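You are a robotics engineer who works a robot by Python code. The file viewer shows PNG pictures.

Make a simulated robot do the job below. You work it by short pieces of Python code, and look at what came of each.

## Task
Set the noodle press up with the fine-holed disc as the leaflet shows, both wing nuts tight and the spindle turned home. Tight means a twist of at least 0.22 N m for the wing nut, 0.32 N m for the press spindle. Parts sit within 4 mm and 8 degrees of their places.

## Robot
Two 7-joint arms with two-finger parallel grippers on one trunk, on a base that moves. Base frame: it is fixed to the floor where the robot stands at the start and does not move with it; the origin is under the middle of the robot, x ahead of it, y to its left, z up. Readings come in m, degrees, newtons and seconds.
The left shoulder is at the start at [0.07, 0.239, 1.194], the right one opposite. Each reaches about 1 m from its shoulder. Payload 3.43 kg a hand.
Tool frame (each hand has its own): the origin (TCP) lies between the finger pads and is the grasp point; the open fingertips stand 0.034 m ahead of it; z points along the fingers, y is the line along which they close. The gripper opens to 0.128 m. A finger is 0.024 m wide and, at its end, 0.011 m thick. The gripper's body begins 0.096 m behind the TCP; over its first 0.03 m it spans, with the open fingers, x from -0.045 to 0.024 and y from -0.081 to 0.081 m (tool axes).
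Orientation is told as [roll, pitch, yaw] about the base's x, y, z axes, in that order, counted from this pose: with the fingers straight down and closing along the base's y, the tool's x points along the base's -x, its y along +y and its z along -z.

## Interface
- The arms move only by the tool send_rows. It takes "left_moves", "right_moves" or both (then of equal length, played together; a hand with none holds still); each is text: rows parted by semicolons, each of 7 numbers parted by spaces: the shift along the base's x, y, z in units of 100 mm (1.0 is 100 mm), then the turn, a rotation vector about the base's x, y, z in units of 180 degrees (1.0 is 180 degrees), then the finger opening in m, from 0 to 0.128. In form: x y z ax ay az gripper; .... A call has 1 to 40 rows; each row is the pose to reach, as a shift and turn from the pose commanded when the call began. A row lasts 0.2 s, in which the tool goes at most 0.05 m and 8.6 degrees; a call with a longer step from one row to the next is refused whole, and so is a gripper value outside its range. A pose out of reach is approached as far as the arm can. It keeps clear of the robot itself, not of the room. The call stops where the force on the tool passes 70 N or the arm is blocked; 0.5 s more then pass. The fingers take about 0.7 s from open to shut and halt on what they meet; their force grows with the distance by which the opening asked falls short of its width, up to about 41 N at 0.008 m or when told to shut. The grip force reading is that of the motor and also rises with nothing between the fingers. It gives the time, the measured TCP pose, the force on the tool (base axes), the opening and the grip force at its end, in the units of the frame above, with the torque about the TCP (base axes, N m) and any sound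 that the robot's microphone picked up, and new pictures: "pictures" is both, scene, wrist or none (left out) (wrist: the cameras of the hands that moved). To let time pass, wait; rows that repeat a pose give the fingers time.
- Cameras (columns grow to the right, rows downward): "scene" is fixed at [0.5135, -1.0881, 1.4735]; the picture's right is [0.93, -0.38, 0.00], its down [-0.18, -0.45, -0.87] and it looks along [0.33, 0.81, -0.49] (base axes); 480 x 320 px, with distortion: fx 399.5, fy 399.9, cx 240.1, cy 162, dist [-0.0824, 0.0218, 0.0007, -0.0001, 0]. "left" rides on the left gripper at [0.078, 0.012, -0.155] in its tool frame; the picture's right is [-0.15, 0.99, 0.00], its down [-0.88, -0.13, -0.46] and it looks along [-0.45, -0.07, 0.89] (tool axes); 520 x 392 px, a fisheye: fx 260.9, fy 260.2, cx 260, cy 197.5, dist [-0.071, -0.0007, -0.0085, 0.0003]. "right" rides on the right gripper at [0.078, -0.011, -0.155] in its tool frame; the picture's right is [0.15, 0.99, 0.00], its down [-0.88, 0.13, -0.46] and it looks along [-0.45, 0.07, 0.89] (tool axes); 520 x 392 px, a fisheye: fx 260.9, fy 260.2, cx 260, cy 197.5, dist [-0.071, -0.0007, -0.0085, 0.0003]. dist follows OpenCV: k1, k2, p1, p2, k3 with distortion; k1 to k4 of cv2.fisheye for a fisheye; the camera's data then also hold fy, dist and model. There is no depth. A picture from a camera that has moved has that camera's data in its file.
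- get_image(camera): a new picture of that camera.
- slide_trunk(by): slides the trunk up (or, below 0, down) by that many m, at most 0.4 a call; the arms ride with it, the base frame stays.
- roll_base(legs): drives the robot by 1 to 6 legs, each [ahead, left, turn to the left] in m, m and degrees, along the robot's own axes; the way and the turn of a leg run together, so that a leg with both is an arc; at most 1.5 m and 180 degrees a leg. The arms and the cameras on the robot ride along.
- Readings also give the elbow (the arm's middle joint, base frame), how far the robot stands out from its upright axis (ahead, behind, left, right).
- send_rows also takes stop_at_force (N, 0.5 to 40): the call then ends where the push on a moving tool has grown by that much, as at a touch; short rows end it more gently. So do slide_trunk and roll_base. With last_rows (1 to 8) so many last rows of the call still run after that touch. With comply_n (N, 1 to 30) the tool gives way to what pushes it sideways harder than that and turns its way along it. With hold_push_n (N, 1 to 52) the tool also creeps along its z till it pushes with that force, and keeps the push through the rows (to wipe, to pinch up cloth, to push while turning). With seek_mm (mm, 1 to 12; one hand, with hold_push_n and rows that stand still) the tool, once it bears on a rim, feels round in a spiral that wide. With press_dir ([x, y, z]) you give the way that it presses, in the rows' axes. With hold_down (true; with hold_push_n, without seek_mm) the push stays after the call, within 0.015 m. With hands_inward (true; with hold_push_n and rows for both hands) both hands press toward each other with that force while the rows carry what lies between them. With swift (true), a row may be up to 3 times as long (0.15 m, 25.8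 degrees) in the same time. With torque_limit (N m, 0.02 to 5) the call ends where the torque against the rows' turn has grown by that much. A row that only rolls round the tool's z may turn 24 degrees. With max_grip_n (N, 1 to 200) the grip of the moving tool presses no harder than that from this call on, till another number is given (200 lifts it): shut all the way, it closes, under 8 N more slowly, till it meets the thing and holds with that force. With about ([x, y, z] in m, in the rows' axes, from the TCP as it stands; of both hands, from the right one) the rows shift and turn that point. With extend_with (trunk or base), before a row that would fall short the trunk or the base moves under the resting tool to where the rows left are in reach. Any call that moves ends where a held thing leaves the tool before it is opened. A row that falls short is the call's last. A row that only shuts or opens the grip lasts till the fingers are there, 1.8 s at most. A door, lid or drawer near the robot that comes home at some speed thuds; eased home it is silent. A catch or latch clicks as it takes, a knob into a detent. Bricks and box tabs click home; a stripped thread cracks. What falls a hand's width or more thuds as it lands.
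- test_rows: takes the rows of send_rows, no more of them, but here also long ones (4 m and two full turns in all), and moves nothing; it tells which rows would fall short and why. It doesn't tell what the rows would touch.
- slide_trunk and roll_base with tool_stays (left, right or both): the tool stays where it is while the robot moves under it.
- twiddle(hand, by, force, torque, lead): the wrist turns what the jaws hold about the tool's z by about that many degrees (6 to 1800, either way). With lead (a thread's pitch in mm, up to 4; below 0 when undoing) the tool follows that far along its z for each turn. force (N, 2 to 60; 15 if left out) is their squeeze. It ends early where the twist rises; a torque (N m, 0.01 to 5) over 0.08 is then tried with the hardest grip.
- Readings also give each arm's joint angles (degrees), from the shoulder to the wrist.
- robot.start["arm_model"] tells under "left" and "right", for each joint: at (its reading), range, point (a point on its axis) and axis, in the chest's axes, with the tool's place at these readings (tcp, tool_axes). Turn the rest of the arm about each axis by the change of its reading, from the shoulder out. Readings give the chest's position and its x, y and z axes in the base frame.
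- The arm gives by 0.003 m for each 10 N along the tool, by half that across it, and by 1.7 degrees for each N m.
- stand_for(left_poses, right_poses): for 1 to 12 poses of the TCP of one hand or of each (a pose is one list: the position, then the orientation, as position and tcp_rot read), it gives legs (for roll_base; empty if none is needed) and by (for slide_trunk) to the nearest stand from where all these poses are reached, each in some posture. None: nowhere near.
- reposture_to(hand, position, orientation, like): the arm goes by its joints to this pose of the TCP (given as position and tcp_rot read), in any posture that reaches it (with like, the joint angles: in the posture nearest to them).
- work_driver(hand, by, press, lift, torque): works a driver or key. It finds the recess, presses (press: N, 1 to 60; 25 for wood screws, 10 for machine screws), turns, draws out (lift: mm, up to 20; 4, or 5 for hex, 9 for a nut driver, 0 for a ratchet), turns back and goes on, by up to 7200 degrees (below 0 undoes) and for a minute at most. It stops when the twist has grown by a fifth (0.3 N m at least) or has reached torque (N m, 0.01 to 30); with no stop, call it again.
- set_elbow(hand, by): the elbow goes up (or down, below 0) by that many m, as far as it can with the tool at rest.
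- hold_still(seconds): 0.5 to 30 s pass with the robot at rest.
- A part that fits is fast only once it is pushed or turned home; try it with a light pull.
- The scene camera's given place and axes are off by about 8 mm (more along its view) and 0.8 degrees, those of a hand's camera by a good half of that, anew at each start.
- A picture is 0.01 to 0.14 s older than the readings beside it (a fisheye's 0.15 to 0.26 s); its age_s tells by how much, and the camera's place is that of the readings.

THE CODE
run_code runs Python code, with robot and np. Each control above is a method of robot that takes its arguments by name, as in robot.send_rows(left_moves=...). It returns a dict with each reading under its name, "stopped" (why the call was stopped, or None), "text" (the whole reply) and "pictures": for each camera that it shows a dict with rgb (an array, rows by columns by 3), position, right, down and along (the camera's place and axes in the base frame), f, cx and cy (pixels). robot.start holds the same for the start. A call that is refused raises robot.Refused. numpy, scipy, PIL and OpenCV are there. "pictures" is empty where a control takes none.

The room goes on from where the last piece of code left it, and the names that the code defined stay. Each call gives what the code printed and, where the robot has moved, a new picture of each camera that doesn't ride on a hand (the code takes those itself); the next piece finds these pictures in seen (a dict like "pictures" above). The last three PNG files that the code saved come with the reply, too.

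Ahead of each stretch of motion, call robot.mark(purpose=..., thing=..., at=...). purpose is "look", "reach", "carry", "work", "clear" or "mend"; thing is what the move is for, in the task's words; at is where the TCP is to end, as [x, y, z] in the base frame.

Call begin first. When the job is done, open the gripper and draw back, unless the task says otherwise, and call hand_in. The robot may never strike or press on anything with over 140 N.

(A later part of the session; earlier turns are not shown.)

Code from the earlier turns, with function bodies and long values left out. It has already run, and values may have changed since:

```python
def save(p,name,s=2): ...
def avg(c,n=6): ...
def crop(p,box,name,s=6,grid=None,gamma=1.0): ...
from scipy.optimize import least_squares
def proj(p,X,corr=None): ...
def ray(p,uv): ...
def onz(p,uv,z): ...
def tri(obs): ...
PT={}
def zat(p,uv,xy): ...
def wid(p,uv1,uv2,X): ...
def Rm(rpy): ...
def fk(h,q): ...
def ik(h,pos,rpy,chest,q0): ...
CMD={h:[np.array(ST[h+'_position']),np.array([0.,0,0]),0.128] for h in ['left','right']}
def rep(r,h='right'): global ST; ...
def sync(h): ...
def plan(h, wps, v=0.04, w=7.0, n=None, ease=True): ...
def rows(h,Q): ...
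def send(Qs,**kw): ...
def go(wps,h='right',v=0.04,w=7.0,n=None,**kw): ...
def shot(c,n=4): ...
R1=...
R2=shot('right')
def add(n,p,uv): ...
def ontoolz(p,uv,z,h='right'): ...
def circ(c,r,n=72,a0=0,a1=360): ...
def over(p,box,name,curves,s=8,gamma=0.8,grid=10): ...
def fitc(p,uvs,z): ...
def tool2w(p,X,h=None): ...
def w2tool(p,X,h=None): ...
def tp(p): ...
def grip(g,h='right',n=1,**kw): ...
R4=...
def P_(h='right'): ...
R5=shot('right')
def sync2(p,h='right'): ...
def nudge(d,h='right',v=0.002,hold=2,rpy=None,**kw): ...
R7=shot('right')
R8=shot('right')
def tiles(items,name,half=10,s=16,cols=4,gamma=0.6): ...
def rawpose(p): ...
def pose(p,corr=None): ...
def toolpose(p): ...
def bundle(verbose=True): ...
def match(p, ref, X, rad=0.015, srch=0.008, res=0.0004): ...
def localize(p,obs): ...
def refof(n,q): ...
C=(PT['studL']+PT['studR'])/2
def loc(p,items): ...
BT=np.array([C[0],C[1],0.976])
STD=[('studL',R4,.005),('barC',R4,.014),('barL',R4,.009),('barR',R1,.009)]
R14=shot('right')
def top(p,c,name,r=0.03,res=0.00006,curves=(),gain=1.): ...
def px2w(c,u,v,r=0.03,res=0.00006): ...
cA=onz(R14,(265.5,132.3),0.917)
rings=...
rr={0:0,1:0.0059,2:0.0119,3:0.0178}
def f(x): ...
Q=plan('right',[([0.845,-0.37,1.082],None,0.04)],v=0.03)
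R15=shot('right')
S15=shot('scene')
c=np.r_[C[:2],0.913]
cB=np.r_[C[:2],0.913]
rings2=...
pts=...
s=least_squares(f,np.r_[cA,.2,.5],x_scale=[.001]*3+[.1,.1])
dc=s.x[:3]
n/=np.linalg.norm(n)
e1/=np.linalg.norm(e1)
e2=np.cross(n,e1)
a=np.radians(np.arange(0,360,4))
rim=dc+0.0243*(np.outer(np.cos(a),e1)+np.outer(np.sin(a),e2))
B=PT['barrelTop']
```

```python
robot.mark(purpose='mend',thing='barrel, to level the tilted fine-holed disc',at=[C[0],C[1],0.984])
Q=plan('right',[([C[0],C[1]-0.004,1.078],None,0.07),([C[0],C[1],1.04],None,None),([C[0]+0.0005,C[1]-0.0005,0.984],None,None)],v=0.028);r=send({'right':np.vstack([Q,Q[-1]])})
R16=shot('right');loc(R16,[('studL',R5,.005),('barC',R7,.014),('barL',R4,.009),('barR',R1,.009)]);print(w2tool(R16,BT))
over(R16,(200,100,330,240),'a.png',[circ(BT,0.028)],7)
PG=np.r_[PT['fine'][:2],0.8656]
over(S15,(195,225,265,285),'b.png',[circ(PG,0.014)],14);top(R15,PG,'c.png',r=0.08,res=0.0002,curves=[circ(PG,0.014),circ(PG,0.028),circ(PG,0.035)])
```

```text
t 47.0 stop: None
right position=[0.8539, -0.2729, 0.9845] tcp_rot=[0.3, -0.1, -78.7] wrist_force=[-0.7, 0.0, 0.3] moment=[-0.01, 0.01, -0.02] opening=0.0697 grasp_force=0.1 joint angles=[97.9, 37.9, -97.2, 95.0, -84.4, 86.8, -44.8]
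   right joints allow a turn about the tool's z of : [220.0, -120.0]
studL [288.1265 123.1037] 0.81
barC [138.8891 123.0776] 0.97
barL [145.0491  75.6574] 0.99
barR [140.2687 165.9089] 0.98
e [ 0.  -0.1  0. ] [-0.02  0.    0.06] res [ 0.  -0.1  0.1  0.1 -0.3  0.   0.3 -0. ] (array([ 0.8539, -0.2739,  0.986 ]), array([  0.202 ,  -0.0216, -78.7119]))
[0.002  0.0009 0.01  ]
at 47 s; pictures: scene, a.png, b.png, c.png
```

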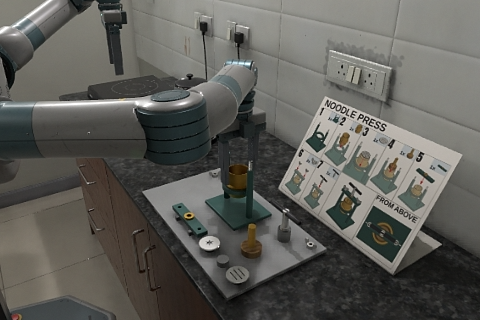

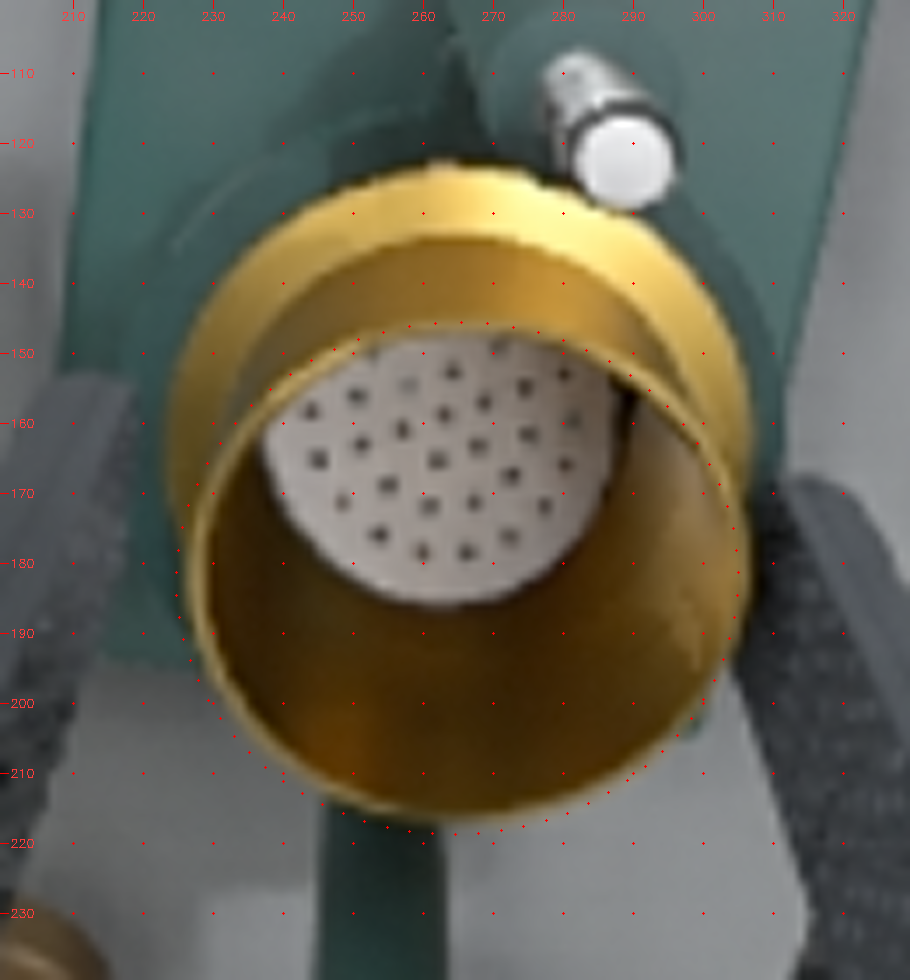

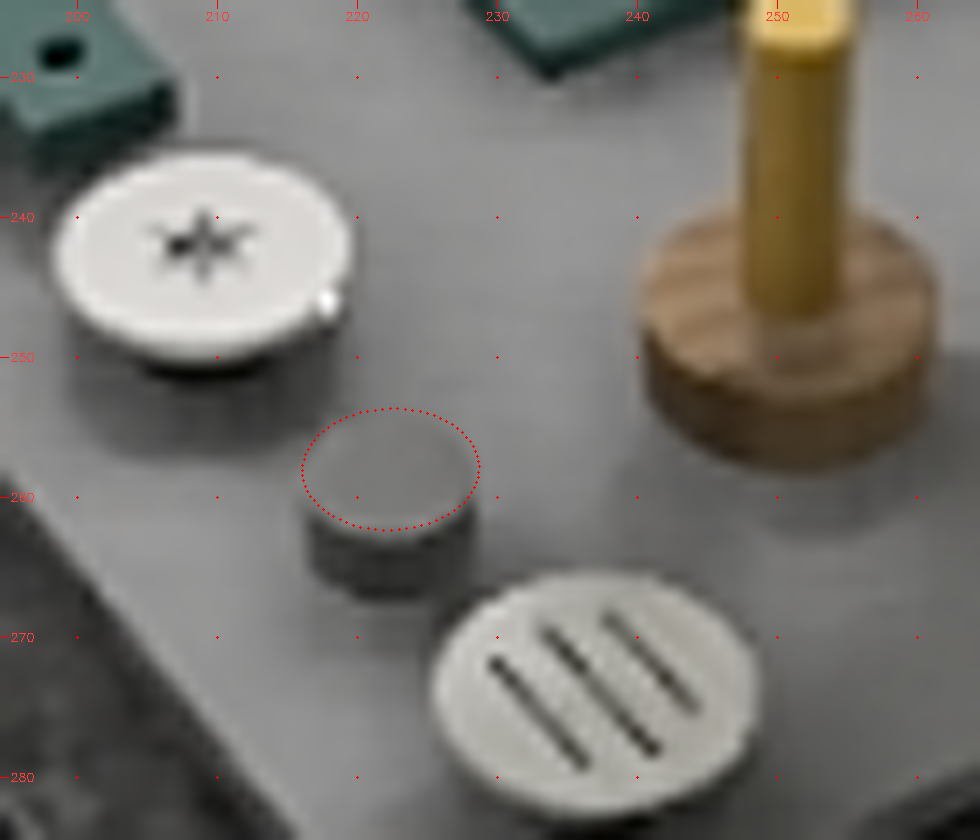

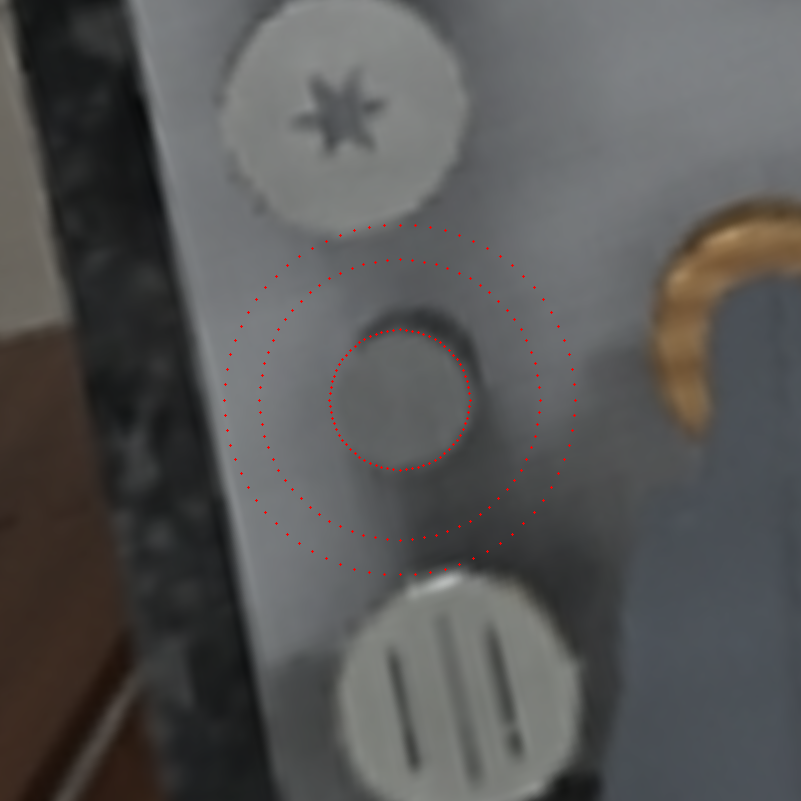

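```python
Q=np.array([np.r_[P_()+[0.0005,0.001,-0.001],CMD['right'][1],0.064]]);r=send({'right':Q})
r=grip(0.0,max_grip_n=25)
robot.mark(purpose='mend',thing='barrel over the empty peg, to level the disc',at=[PG[0],PG[1],0.931])
r=nudge([0,0,0.045],v=0.005,hold=0,stop_at_force=10)
R17=shot('right');loc(R17,STD);over(R17,(200,90,330,270),'a.png',[[PT['studL'],PT['studR']]],6)
```

```text
t 47.9 stop: None
right position=[0.8553, -0.2728, 0.9859] tcp_rot=[0.2, -0.1, -78.7] wrist_force=[0.1, 0.2, -0.3] moment=[-0.04, 0.01, -0.06] opening=0.0638 grasp_force=0.1 joint angles=[97.8, 37.7, -97.2, 94.8, -84.4, 86.8, -44.9]
   right joints allow a turn about the tool's z of : [220.0, -120.0]
t 48.8 stop: None
right position=[0.8551, -0.2729, 0.9858] tcp_rot=[0.1, 0.0, -78.7] wrist_force=[1.1, 0.3, -0.5] moment=[0.09, 0.02, -0.03] opening=0.0556 grasp_force=25.1 joint angles=[97.8, 37.7, -97.2, 94.7, -84.3, 86.9, -44.9]
   left_mean force : [0.09, 0.23, 0.04]
   right_mean force : [0.14, 0.29, 0.17]
   right joints allow a turn about the tool's z of : [220.0, -120.0]
t 50.6 stop: stopped in row 6 (right hand): the force on the tool changed by as much as was asked; the commanded pose now lies on the row's line, as far along as the tool got
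right position=[0.8542, -0.2705, 1.0003] tcp_rot=[0.2, -0.1, -78.8] wrist_force=[0.5, -0.2, -5.0] moment=[-0.06, 0.0, -0.02] opening=0.0556 grasp_force=24.9 joint angles=[98.9, 37.4, -96.3, 94.5, -83.4, 88.4, -44.7]
   right joints allow a turn about the tool's z of : [220.0, -120.0]
   stopped in row 6 (right hand) : the force on the tool changed by as much as was asked; the commanded pose now lies on the row's line, as far along as the tool got
studL [280.9542 119.5987] 0.76
barC [143.7386 121.6808] 0.96
barL [149.3554  76.4355] 0.99
barR [144.4869 162.5538] 0.99
e [ 0.1 -0.   0.9] [ 0.03  0.05 -0.02] res [ 0.1  0.1 -0.2 -0.1 -0.2  0.   0.2 -0.2] (array([ 0.8551, -0.2721,  1.0016]), array([  0.0901,  -0.0625, -78.7341]))
at 51 s; pictures: scene, a.png
```

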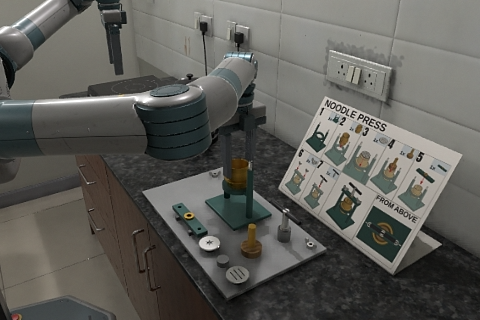

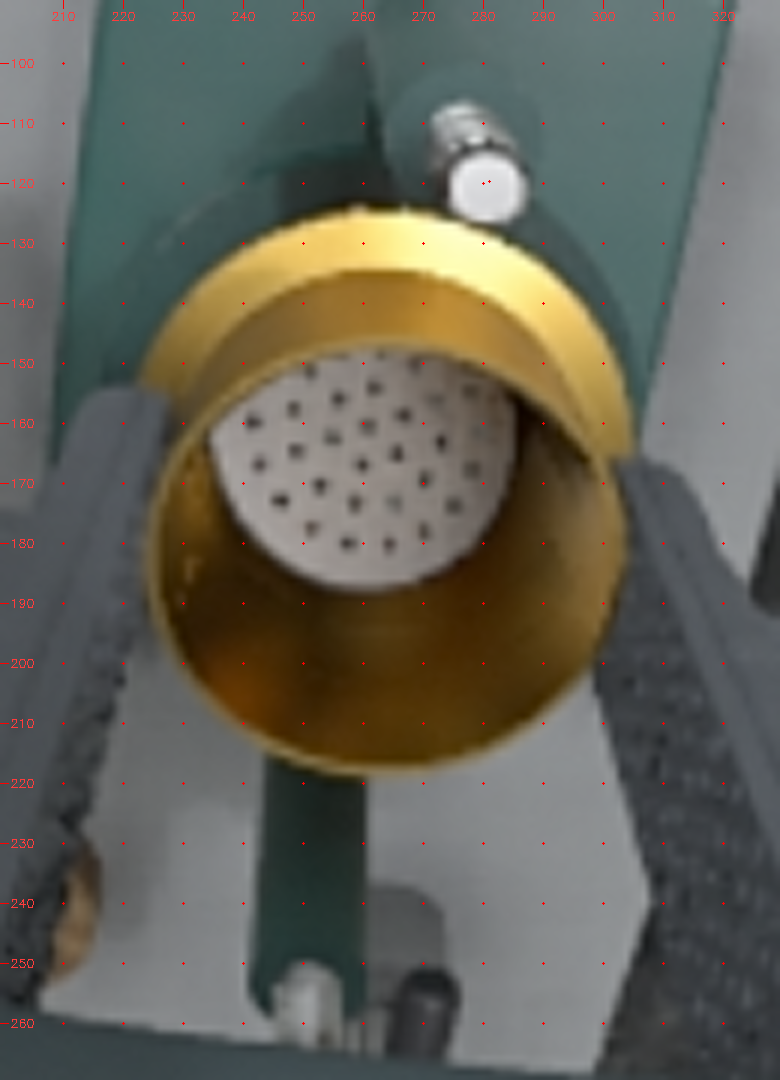

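```python
CMD['right'][0]=np.array([0.8548,-0.2715,1.0025]);CMD['right'][1]=np.array([0.,0,-79])
r=nudge([0,0,0.03],v=0.005,hold=0,stop_at_force=10)
if not r['stopped']:
    Q=plan('right',[([0.85,-0.2725,1.045],None,None),([0.795,-0.283,1.045],None,None),([0.757,-0.37,1.025],None,None),([PG[0],PG[1],0.995],None,None),([PG[0],PG[1],0.962],None,None)],v=0.026);r=send({'right':np.vstack([Q,Q[-1]])})
    R18=shot('right');S18=shot('scene');LD=[('star',R8,.018),('barR',R8,.01),('plTop',R8,.009)];loc(R18,LD)
    print(w2tool(R18,PG))
    over(R18,(190,70,340,250),'a.png',[circ(PG,0.014),circ(tool2w(R18,[0.001,0,0.0095])[0],0.028)],6)
    over(S18,(185,195,275,295),'b.png',[circ(PG,0.014),circ(tool2w(R18,[0.001,0,0.0805])[0],0.027)],10)
```

```text
t 51.8 stop: stopped in row 3 (right hand): the force on the tool changed by as much as was asked; the commanded pose now lies on the row's line, as far along as the tool got
right position=[0.8552, -0.2703, 1.0019] tcp_rot=[-0.2, 0.2, -78.7] wrist_force=[-0.8, 0.0, -2.5] moment=[0.04, 0.04, -0.01] opening=0.0556 grasp_force=24.2 joint angles=[98.7, 37.3, -96.0, 94.1, -83.1, 88.7, -45.2]
   right joints allow a turn about the tool's z of : [220.0, -120.0]
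   stopped in row 3 (right hand) : the force on the tool changed by as much as was asked; the commanded pose now lies on the row's line, as far along as the tool got
at 52 s; pictures: scene
```

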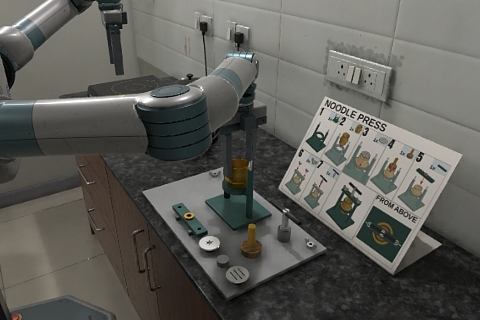

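```python
R18=shot('right');S18=shot('scene');loc(R18,[('barC',R7,.014),('barL',R4,.009),('barR',R1,.009),('nutL',R4,.012)])
print(w2tool(R18,BT),w2tool(R17,BT))
over(R18,(200,60,340,270),'a.png',[[PT['studL'],PT['studR']],circ([C[0],C[1],0.935],0.04),circ(tool2w(R18,[0.001,0,0.0095])[0],0.028)],5)
over(S18,(200,125,280,235),'b.png',[circ([C[0],C[1],0.935],0.04)],9)
d=dict(S18);d['rgb']=128+3*(S18['rgb']-S15['rgb']);over(d,(200,125,280,235),'c.png',[],9,1)
print(fitc(R18,[(224.3,182),(304,184),(264,146),(263,218.5)],tool2w(R18,[0,0,.0095])[0][2]))
```

```text
barC [143.7146 121.9063] 0.97
barL [149.5117  76.9278] 0.98
barR [144.6176 162.7841] 0.98
nutL [317.651    3.5775] 0.67
e [ 0.5  1.4 -0.8] [ 0.05 -0.02  0.  ] res [ 0.   0.  -0.1 -0.   0.2 -0.1] (array([ 0.8557, -0.2717,  1.0016]), array([ -0.1871,   0.1386, -78.6735]))
[ 0.0002 -0.0011  0.0256] [ 0.0005 -0.0006  0.0256]
(array([ 0.8557, -0.2695,  0.9921]), np.float64(0.02768172678351394))
at 52 s; pictures: a.png, b.png, c.png
```

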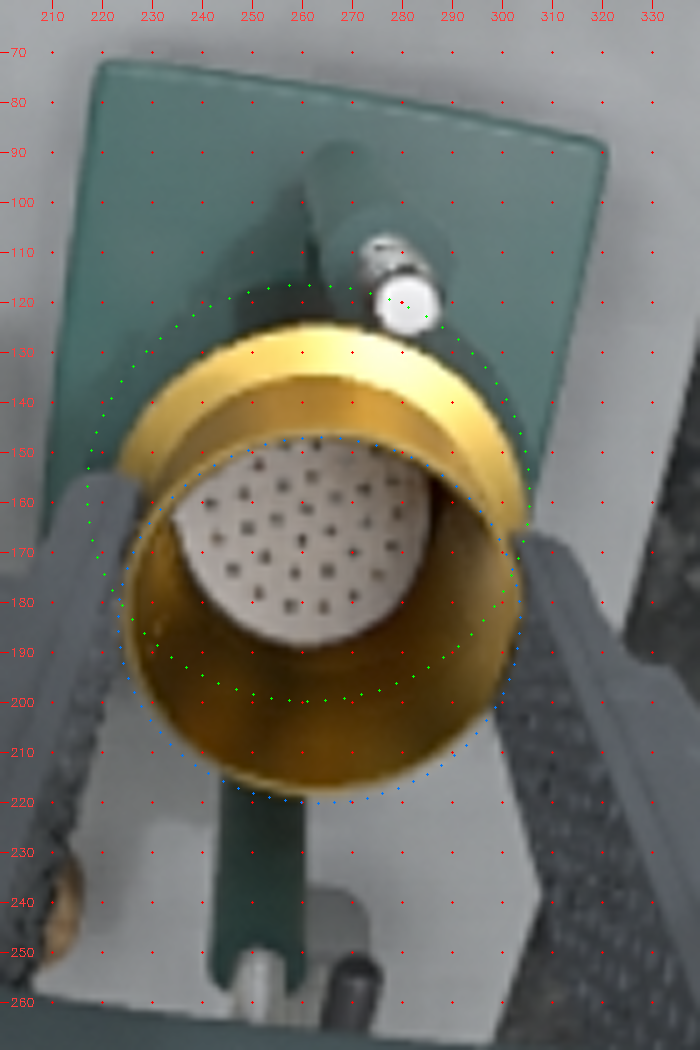

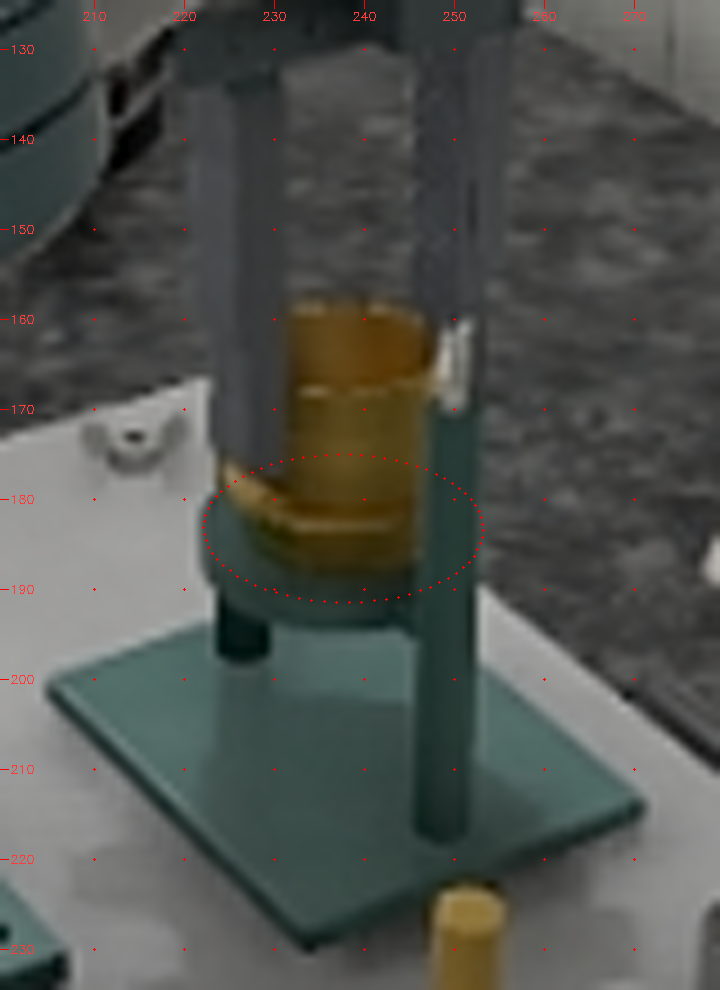

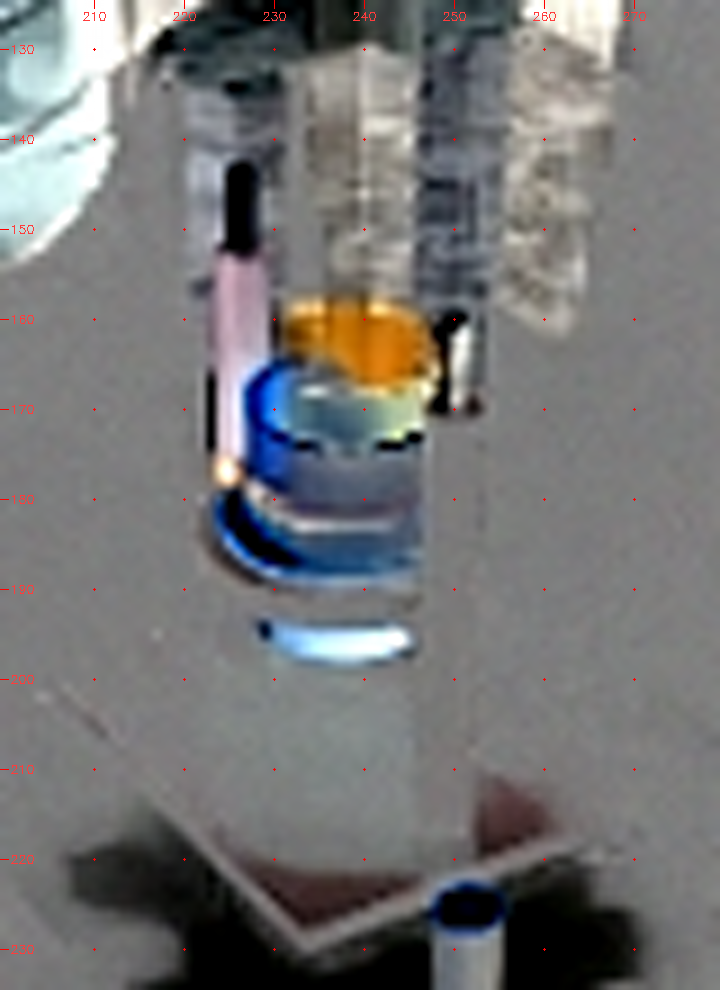

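```python
CMD['right'][0]=np.array([0.8555,-0.2712,1.002]);CMD['right'][1]=np.array([0.,0,-79])
p=P_()+[-0.001,-0.0014,0]
Q=np.array([np.r_[p+[0,0,z],0,0,-79,0] for z in [0,0.001,0.004,0.008,0.013,0.018,0.023,0.028]])
r=send({'right':Q},stop_at_force=10)
def over_peg():
    global R18,S18,LD
    Q=plan('right',[([0.85,-0.2735,1.045],None,None),([0.795,-0.284,1.045],None,None),([0.757,-0.37,1.025],None,None),([PG[0],PG[1]-.001,0.995],None,None),([PG[0],PG[1]-.001,0.962],None,None)],v=0.026);r=send({'right':np.vstack([Q,Q[-1]])})
    R18=shot('right');S18=shot('scene');LD=[('star',R8,.018),('barR',R8,.01),('plTop',R8,.009)];loc(R18,LD)
    print(w2tool(R18,PG))
    over(R18,(190,70,340,250),'a.png',[circ(PG,0.014),circ(tool2w(R18,[0.0015,0,0.01])[0],0.028)],6)
    over(S18,(185,195,275,295),'b.png',[circ(PG,0.014),circ(tool2w(R18,[0.0015,0,0.081])[0],0.027)],10)
if not r['stopped']: over_peg()
```

```text
t 54.1 stop: None
right position=[0.8565, -0.2715, 1.0308] tcp_rot=[-0.1, 0.0, -78.7] wrist_force=[0.0, 0.1, -4.1] moment=[0.0, -0.03, 0.01] opening=0.0556 grasp_force=24.5 joint angles=[100.7, 37.2, -94.9, 93.5, -81.6, 91.0, -45.5]
   right joints allow a turn about the tool's z of : [220.0, -120.0]
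t 57.7 stop: None
right position=[0.7464, -0.4517, 0.9626] tcp_rot=[0.3, 0.1, -78.7] wrist_force=[0.3, 0.7, -3.6] moment=[-0.02, -0.01, -0.03] opening=0.0556 grasp_force=24.1 joint angles=[97.6, 65.2, -98.4, 112.3, -87.9, 87.0, -54.6]
   right joints allow a turn about the tool's z of : [220.0, -110.0]
star [271.2551  90.4153] 0.98
barR [282.6778  40.8311] 0.99
plTop [349.9819 186.027 ] 0.93
e [ 0.5  1.2 -1. ] [ 0.01 -0.    0.05] res [ 0.2  0.1 -0.2  0.1  0.1 -0.2] (array([ 0.7473, -0.4514,  0.9615]), array([  0.3045,   0.1492, -78.7532]))
[ 0.003  -0.0008  0.0959]
at 58 s; pictures: scene, a.png, b.png
```

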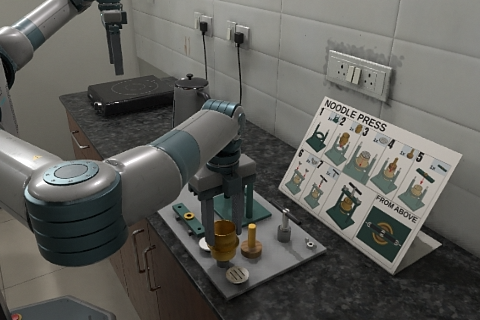

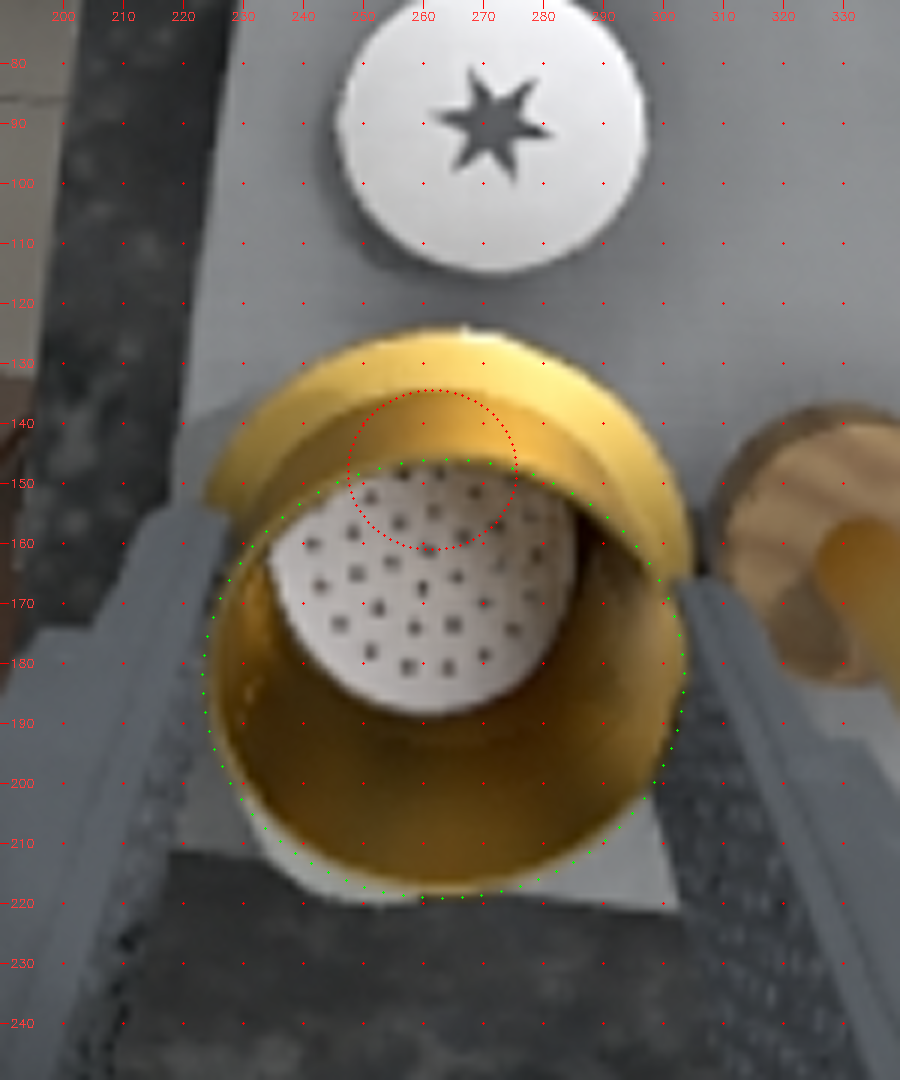

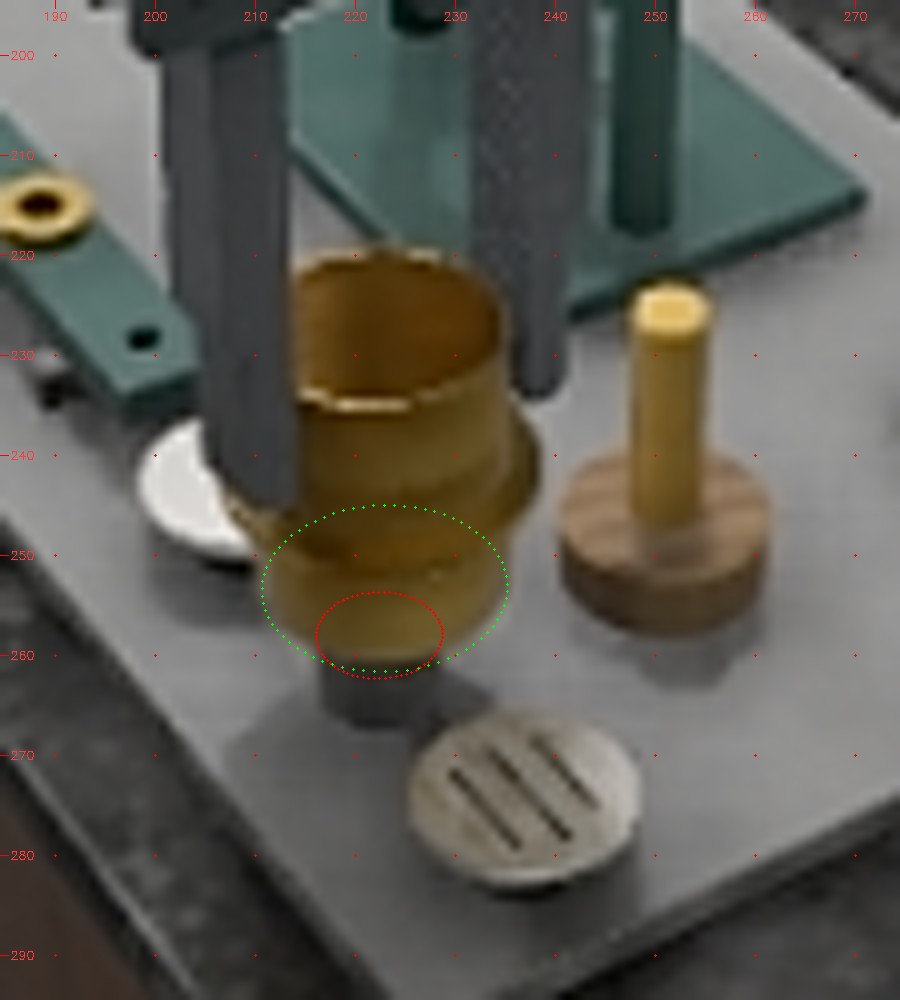

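```python
r=nudge([-0.001,0,-0.0275],v=0.004,hold=1,stop_at_force=8)
R19=shot('right');loc(R19,LD)
over(R19,(200,100,330,230),'a.png',[circ(PT['fine'],0.0243),circ(PT['fine'],0.0178),[PT['fine']]],8)
```

```text
t 59.6 stop: None
right position=[0.7463, -0.4492, 0.9365] tcp_rot=[0.3, 0.1, -78.7] wrist_force=[-0.6, 0.0, -4.1] moment=[0.0, -0.01, 0.0] opening=0.0556 grasp_force=24.1 joint angles=[94.8, 65.0, -99.0, 112.6, -90.2, 84.5, -54.1]
   right joints allow a turn about the tool's z of : [220.0, -110.0]
star [272.9241  95.4808] 0.99
barR [285.72    40.2015] 0.99
plTop [359.5855 203.3791] 0.91
e [-0.1  1.  -0.6] [0.02 0.   0.01] res [ 0.2  0.  -0.1 -0.  -0.1 -0.1] (array([ 0.7463, -0.4487,  0.9359]), array([  0.2476,   0.1665, -78.674 ]))
at 60 s; pictures: scene, a.png
```

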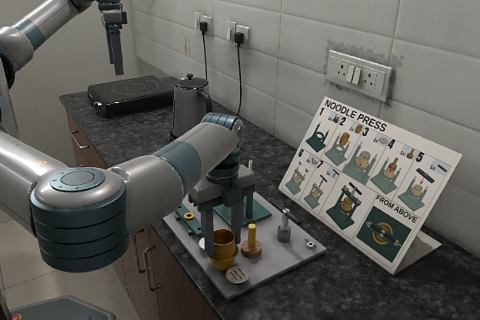

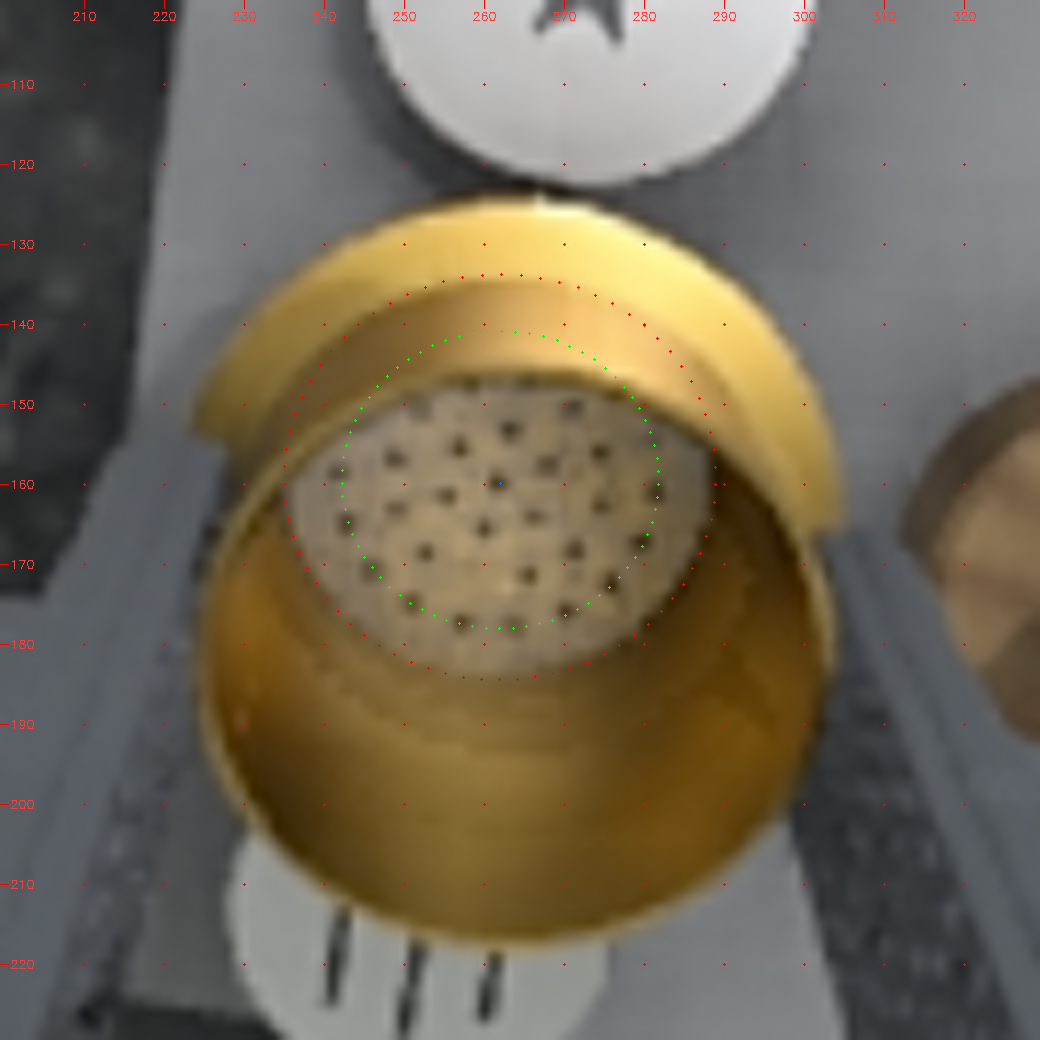

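```python
robot.mark(purpose='mend',thing='barrel with the levelled disc back into the ring',at=[C[0],C[1],0.986])
p=P_()
Q0=np.array([np.r_[p+[0,0,z],0,0,-79,0] for z in [0.003,0.007,0.012]])
Q=plan('right',[([p[0],p[1],0.995],None,None),([0.757,-0.37,1.03],None,None),([0.797,-0.283,1.047],None,None),([0.854,-0.2735,1.043],None,None),([0.854,-0.2735,1.03],None,None)],v=0.024)
r=send({'right':np.vstack([Q0,Q[1:],Q[-1]])})
R20=shot('right');loc(R20,STD)
off=C-tool2w(R20,[0.0015,0,0.075])[0];print('off',off)
over(R20,(200,90,330,260),'a.png',[circ(tool2w(R20,[0.0015,0,0.0745])[0],0.0243),circ(tool2w(R20,[0.0015,0,0.0745])[0],0.0178),circ(tool2w(R20,[0.0015,0,0.0105])[0],0.028),[PT['studL'],PT['studR']]],7)
```

```text
t 64.1 stop: None
right position=[0.8544, -0.2739, 1.0307] tcp_rot=[0.3, 0.1, -78.7] wrist_force=[-0.5, -0.6, -3.8] moment=[-0.01, -0.04, 0.03] opening=0.0556 grasp_force=24.6 joint angles=[100.6, 37.7, -94.4, 94.0, -81.8, 91.2, -45.4]
   right joints allow a turn about the tool's z of : [220.0, -120.0]
studL [279.893  108.2281] 0.96
barC [153.0923 115.3074] 0.97
barL [158.7813  73.9887] 0.99
barR [152.6582 153.723 ] 0.97
e [ 0.7  0.3 -1.2] [ 0.01 -0.06  0.05] res [-0.1 -0.1  0.   0.2 -0.1  0.   0.5 -0.1] (array([ 0.8544, -0.2748,  1.0304]), array([  0.304 ,   0.0892, -78.6937]))
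off [0.     0.0014 0.0709]
at 64 s; pictures: scene, a.png
```

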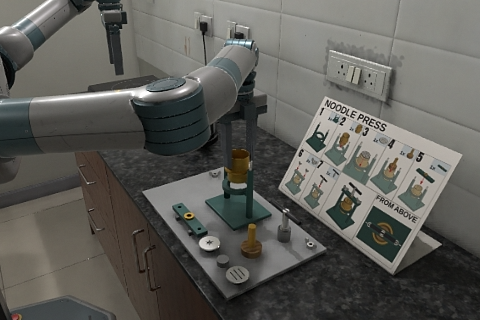

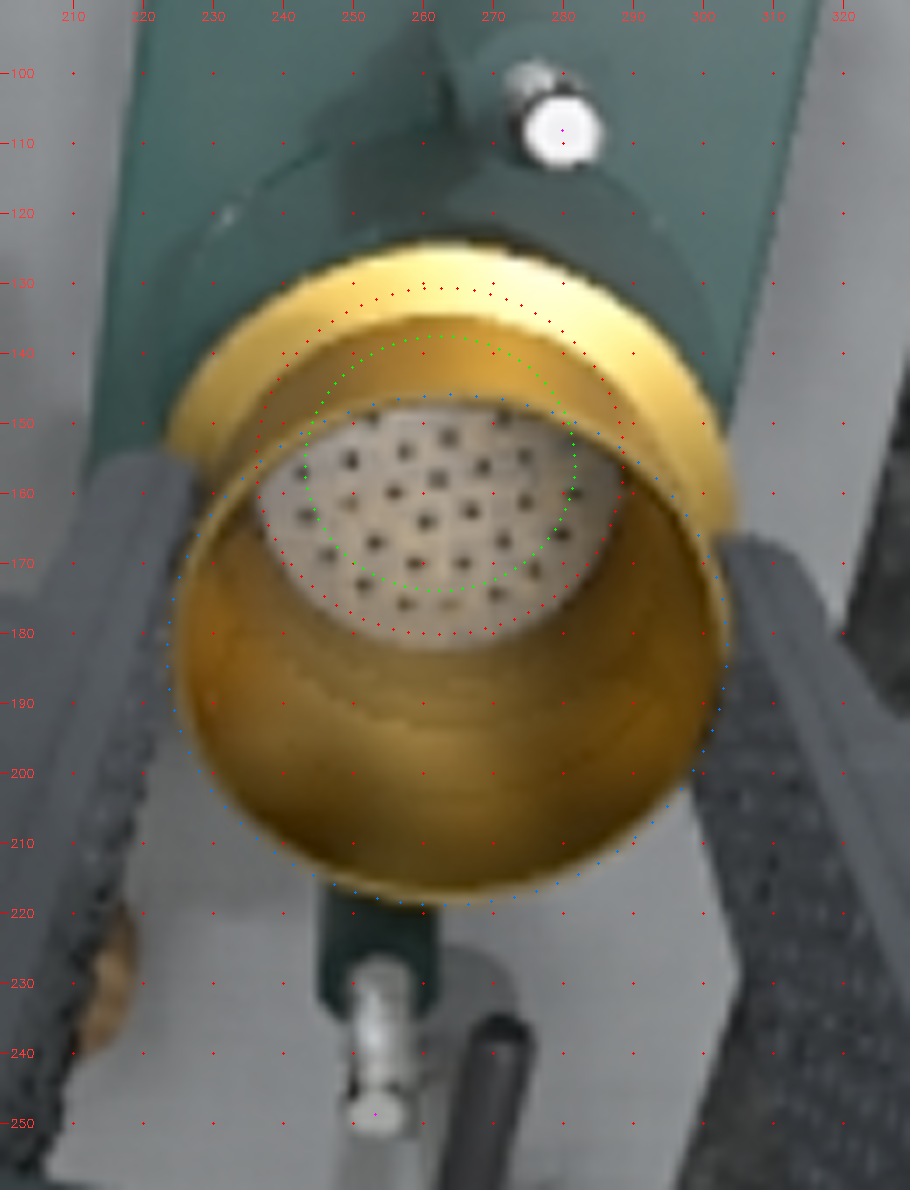

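```python
p=P_()+[0,0.0018,0]
Q=plan('right',[([p[0],p[1],1.022],None,None),([p[0],p[1],0.982],None,None)],v=0.005)
r=send({'right':np.vstack([Q,Q[-1],Q[-1]])},stop_at_force=12)
R21=shot('right');S21=shot('scene');LS=[('studL',R5,.005),('barC',R7,.014),('barL',R4,.009),('barR',R1,.009)];loc(R21,LS)
over(R21,(200,90,330,240),'a.png',[circ(BT,0.028)],7);over(S21,(200,125,280,225),'b.png',[circ(BT,0.028)],10)
```

```text
t 67.1 stop: None
right position=[0.8536, -0.2712, 0.9862] tcp_rot=[0.4, 0.4, -78.7] wrist_force=[-0.1, -3.0, 4.9] moment=[0.2, 0.06, 0.05] opening=0.0556 grasp_force=24.6 joint angles=[97.5, 37.8, -96.4, 94.9, -84.4, 87.1, -44.8]
   left_mean force : [0.09, -0.22, -0.01]
   right_mean force : [0.12, -2.44, 3.01]
   right joints allow a turn about the tool's z of : [220.0, -120.0]
studL [287.6853 126.651 ] 0.83
barC [138.5791 125.2812] 0.99
barL [144.6528  77.7301] 0.99
barR [139.8537 168.1976] 0.97
e [ 0.2 -0.3 -1.4] [-0.02 -0.03  0.08] res [-0.  -0.1  0.1  0.2 -0.3  0.2  0.4 -0.2] (array([ 0.8535, -0.2719,  0.9864]), array([  0.385,   0.331, -78.686]))
at 67 s; pictures: scene, a.png, b.png
```

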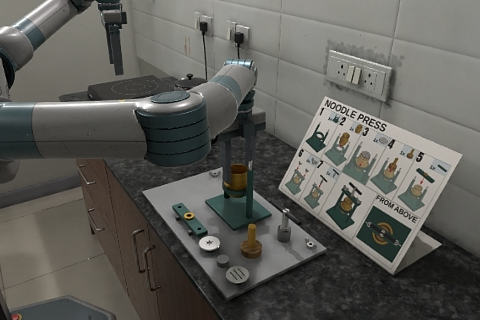

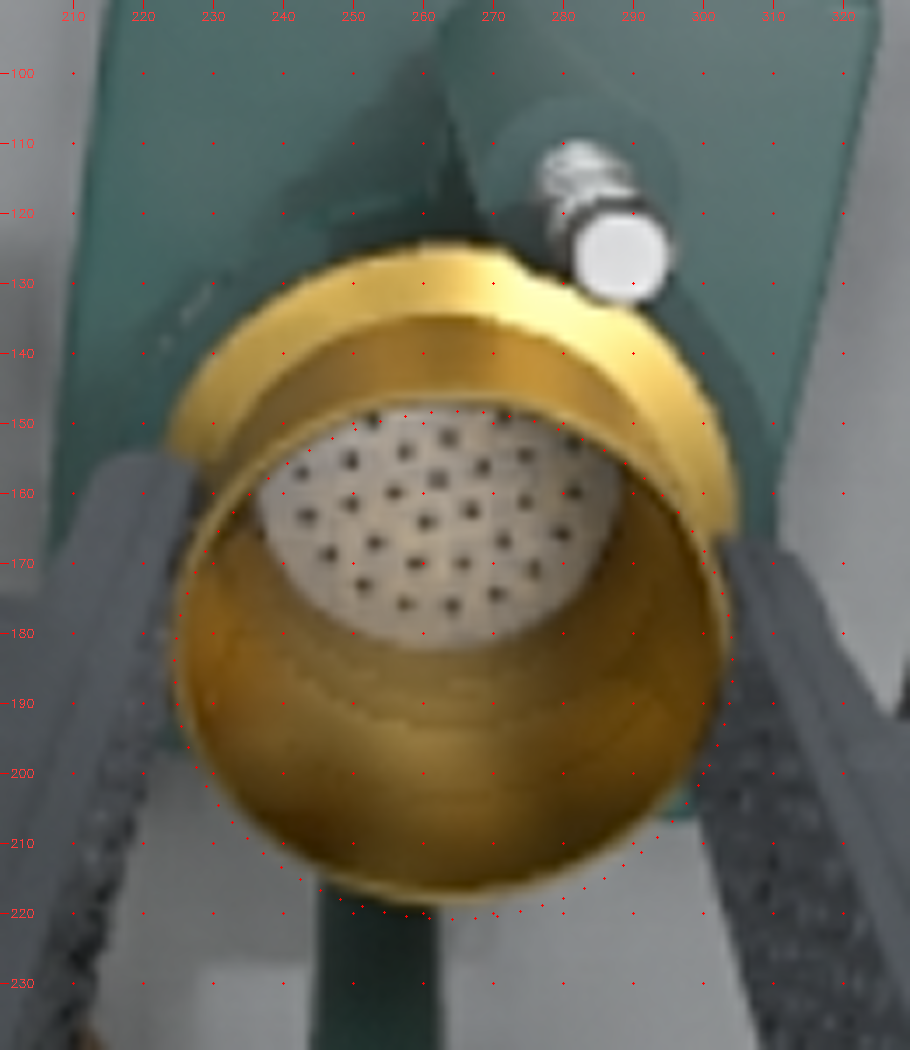

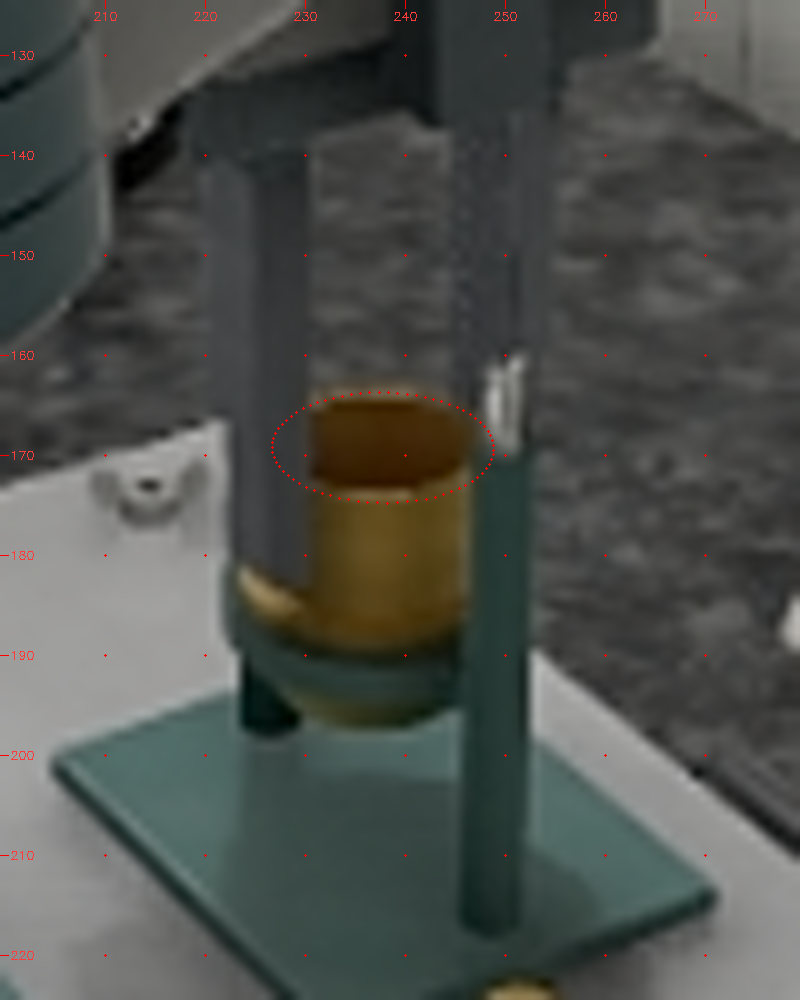

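```python
robot.mark(purpose='clear',thing='barrel',at=[0.854,-0.272,1.08])
r=grip(0.068)
PL=PT['plTop']
robot.mark(purpose='reach',thing='plunger',at=[PL[0],PL[1],0.947])
def goh(wps,h='right',hold=1,v=0.032,w=7.0,**kw):
    Q=plan(h,wps,v,w);return send({h:np.vstack([Q]+[Q[-1]]*hold)},**kw)
r=goh([([0.854,-0.272,1.075],None,None),([0.842,-0.32,1.088],None,0.05),([0.825,-0.40,1.07],None,0.036),([PL[0],PL[1],1.01],None,None),([PL[0],PL[1],0.946],None,None)])
R22=shot('right');loc(R22,[('star',R8,.018),('barR',R8,.01),('plTop',R8,.008),('barC',R1,.014)]);print(w2tool(R22,PL))
over(R22,(200,100,420,250),'a.png',[circ(PL,0.008),circ(PL-[0,0,0.0585],0.024),[PT['spTop']]],6);save(R22,'b.png')
```

```text
t 68.5 stop: None
right position=[0.8537, -0.2709, 0.9867] tcp_rot=[0.2, 0.2, -78.5] wrist_force=[0.3, 0.5, -0.2] moment=[0.02, -0.01, 0.0] opening=0.0676 grasp_force=0.1 joint angles=[97.5, 37.8, -96.4, 94.9, -84.3, 87.3, -44.9]
   left_mean force : [0.02, -0.05, -0.08]
   right_mean force : [-0.53, -0.57, -1.19]
   right joints allow a turn about the tool's z of : [220.0, -120.0]
t 72.1 stop: None
right position=[0.8203, -0.437, 0.9482] tcp_rot=[0.1, 0.0, -78.6] wrist_force=[0.2, -1.1, 0.6] moment=[0.02, -0.01, 0.0] opening=0.0355 grasp_force=0.1 joint angles=[94.9, 56.4, -97.9, 98.8, -88.0, 85.5, -59.5]
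   right joints allow a turn about the tool's z of : [230.0, -110.0]
star [191.6877  83.1353] 0.93
barR [200.9161  30.857 ] 0.98
plTop [266.871  180.8668] 0.69
barC [203.0627 -14.7432] 0.04
e [ 0.2  1.7 -0.6] [ 0.04 -0.01  0.  ] res [ 0.3 -0.3 -0.2  0.1] (array([ 0.8192, -0.4364,  0.9486]), array([  0.1595,   0.0569, -78.5705]))
[0.0001 0.0015 0.0226]
at 72 s; pictures: scene, a.png, b.png
```

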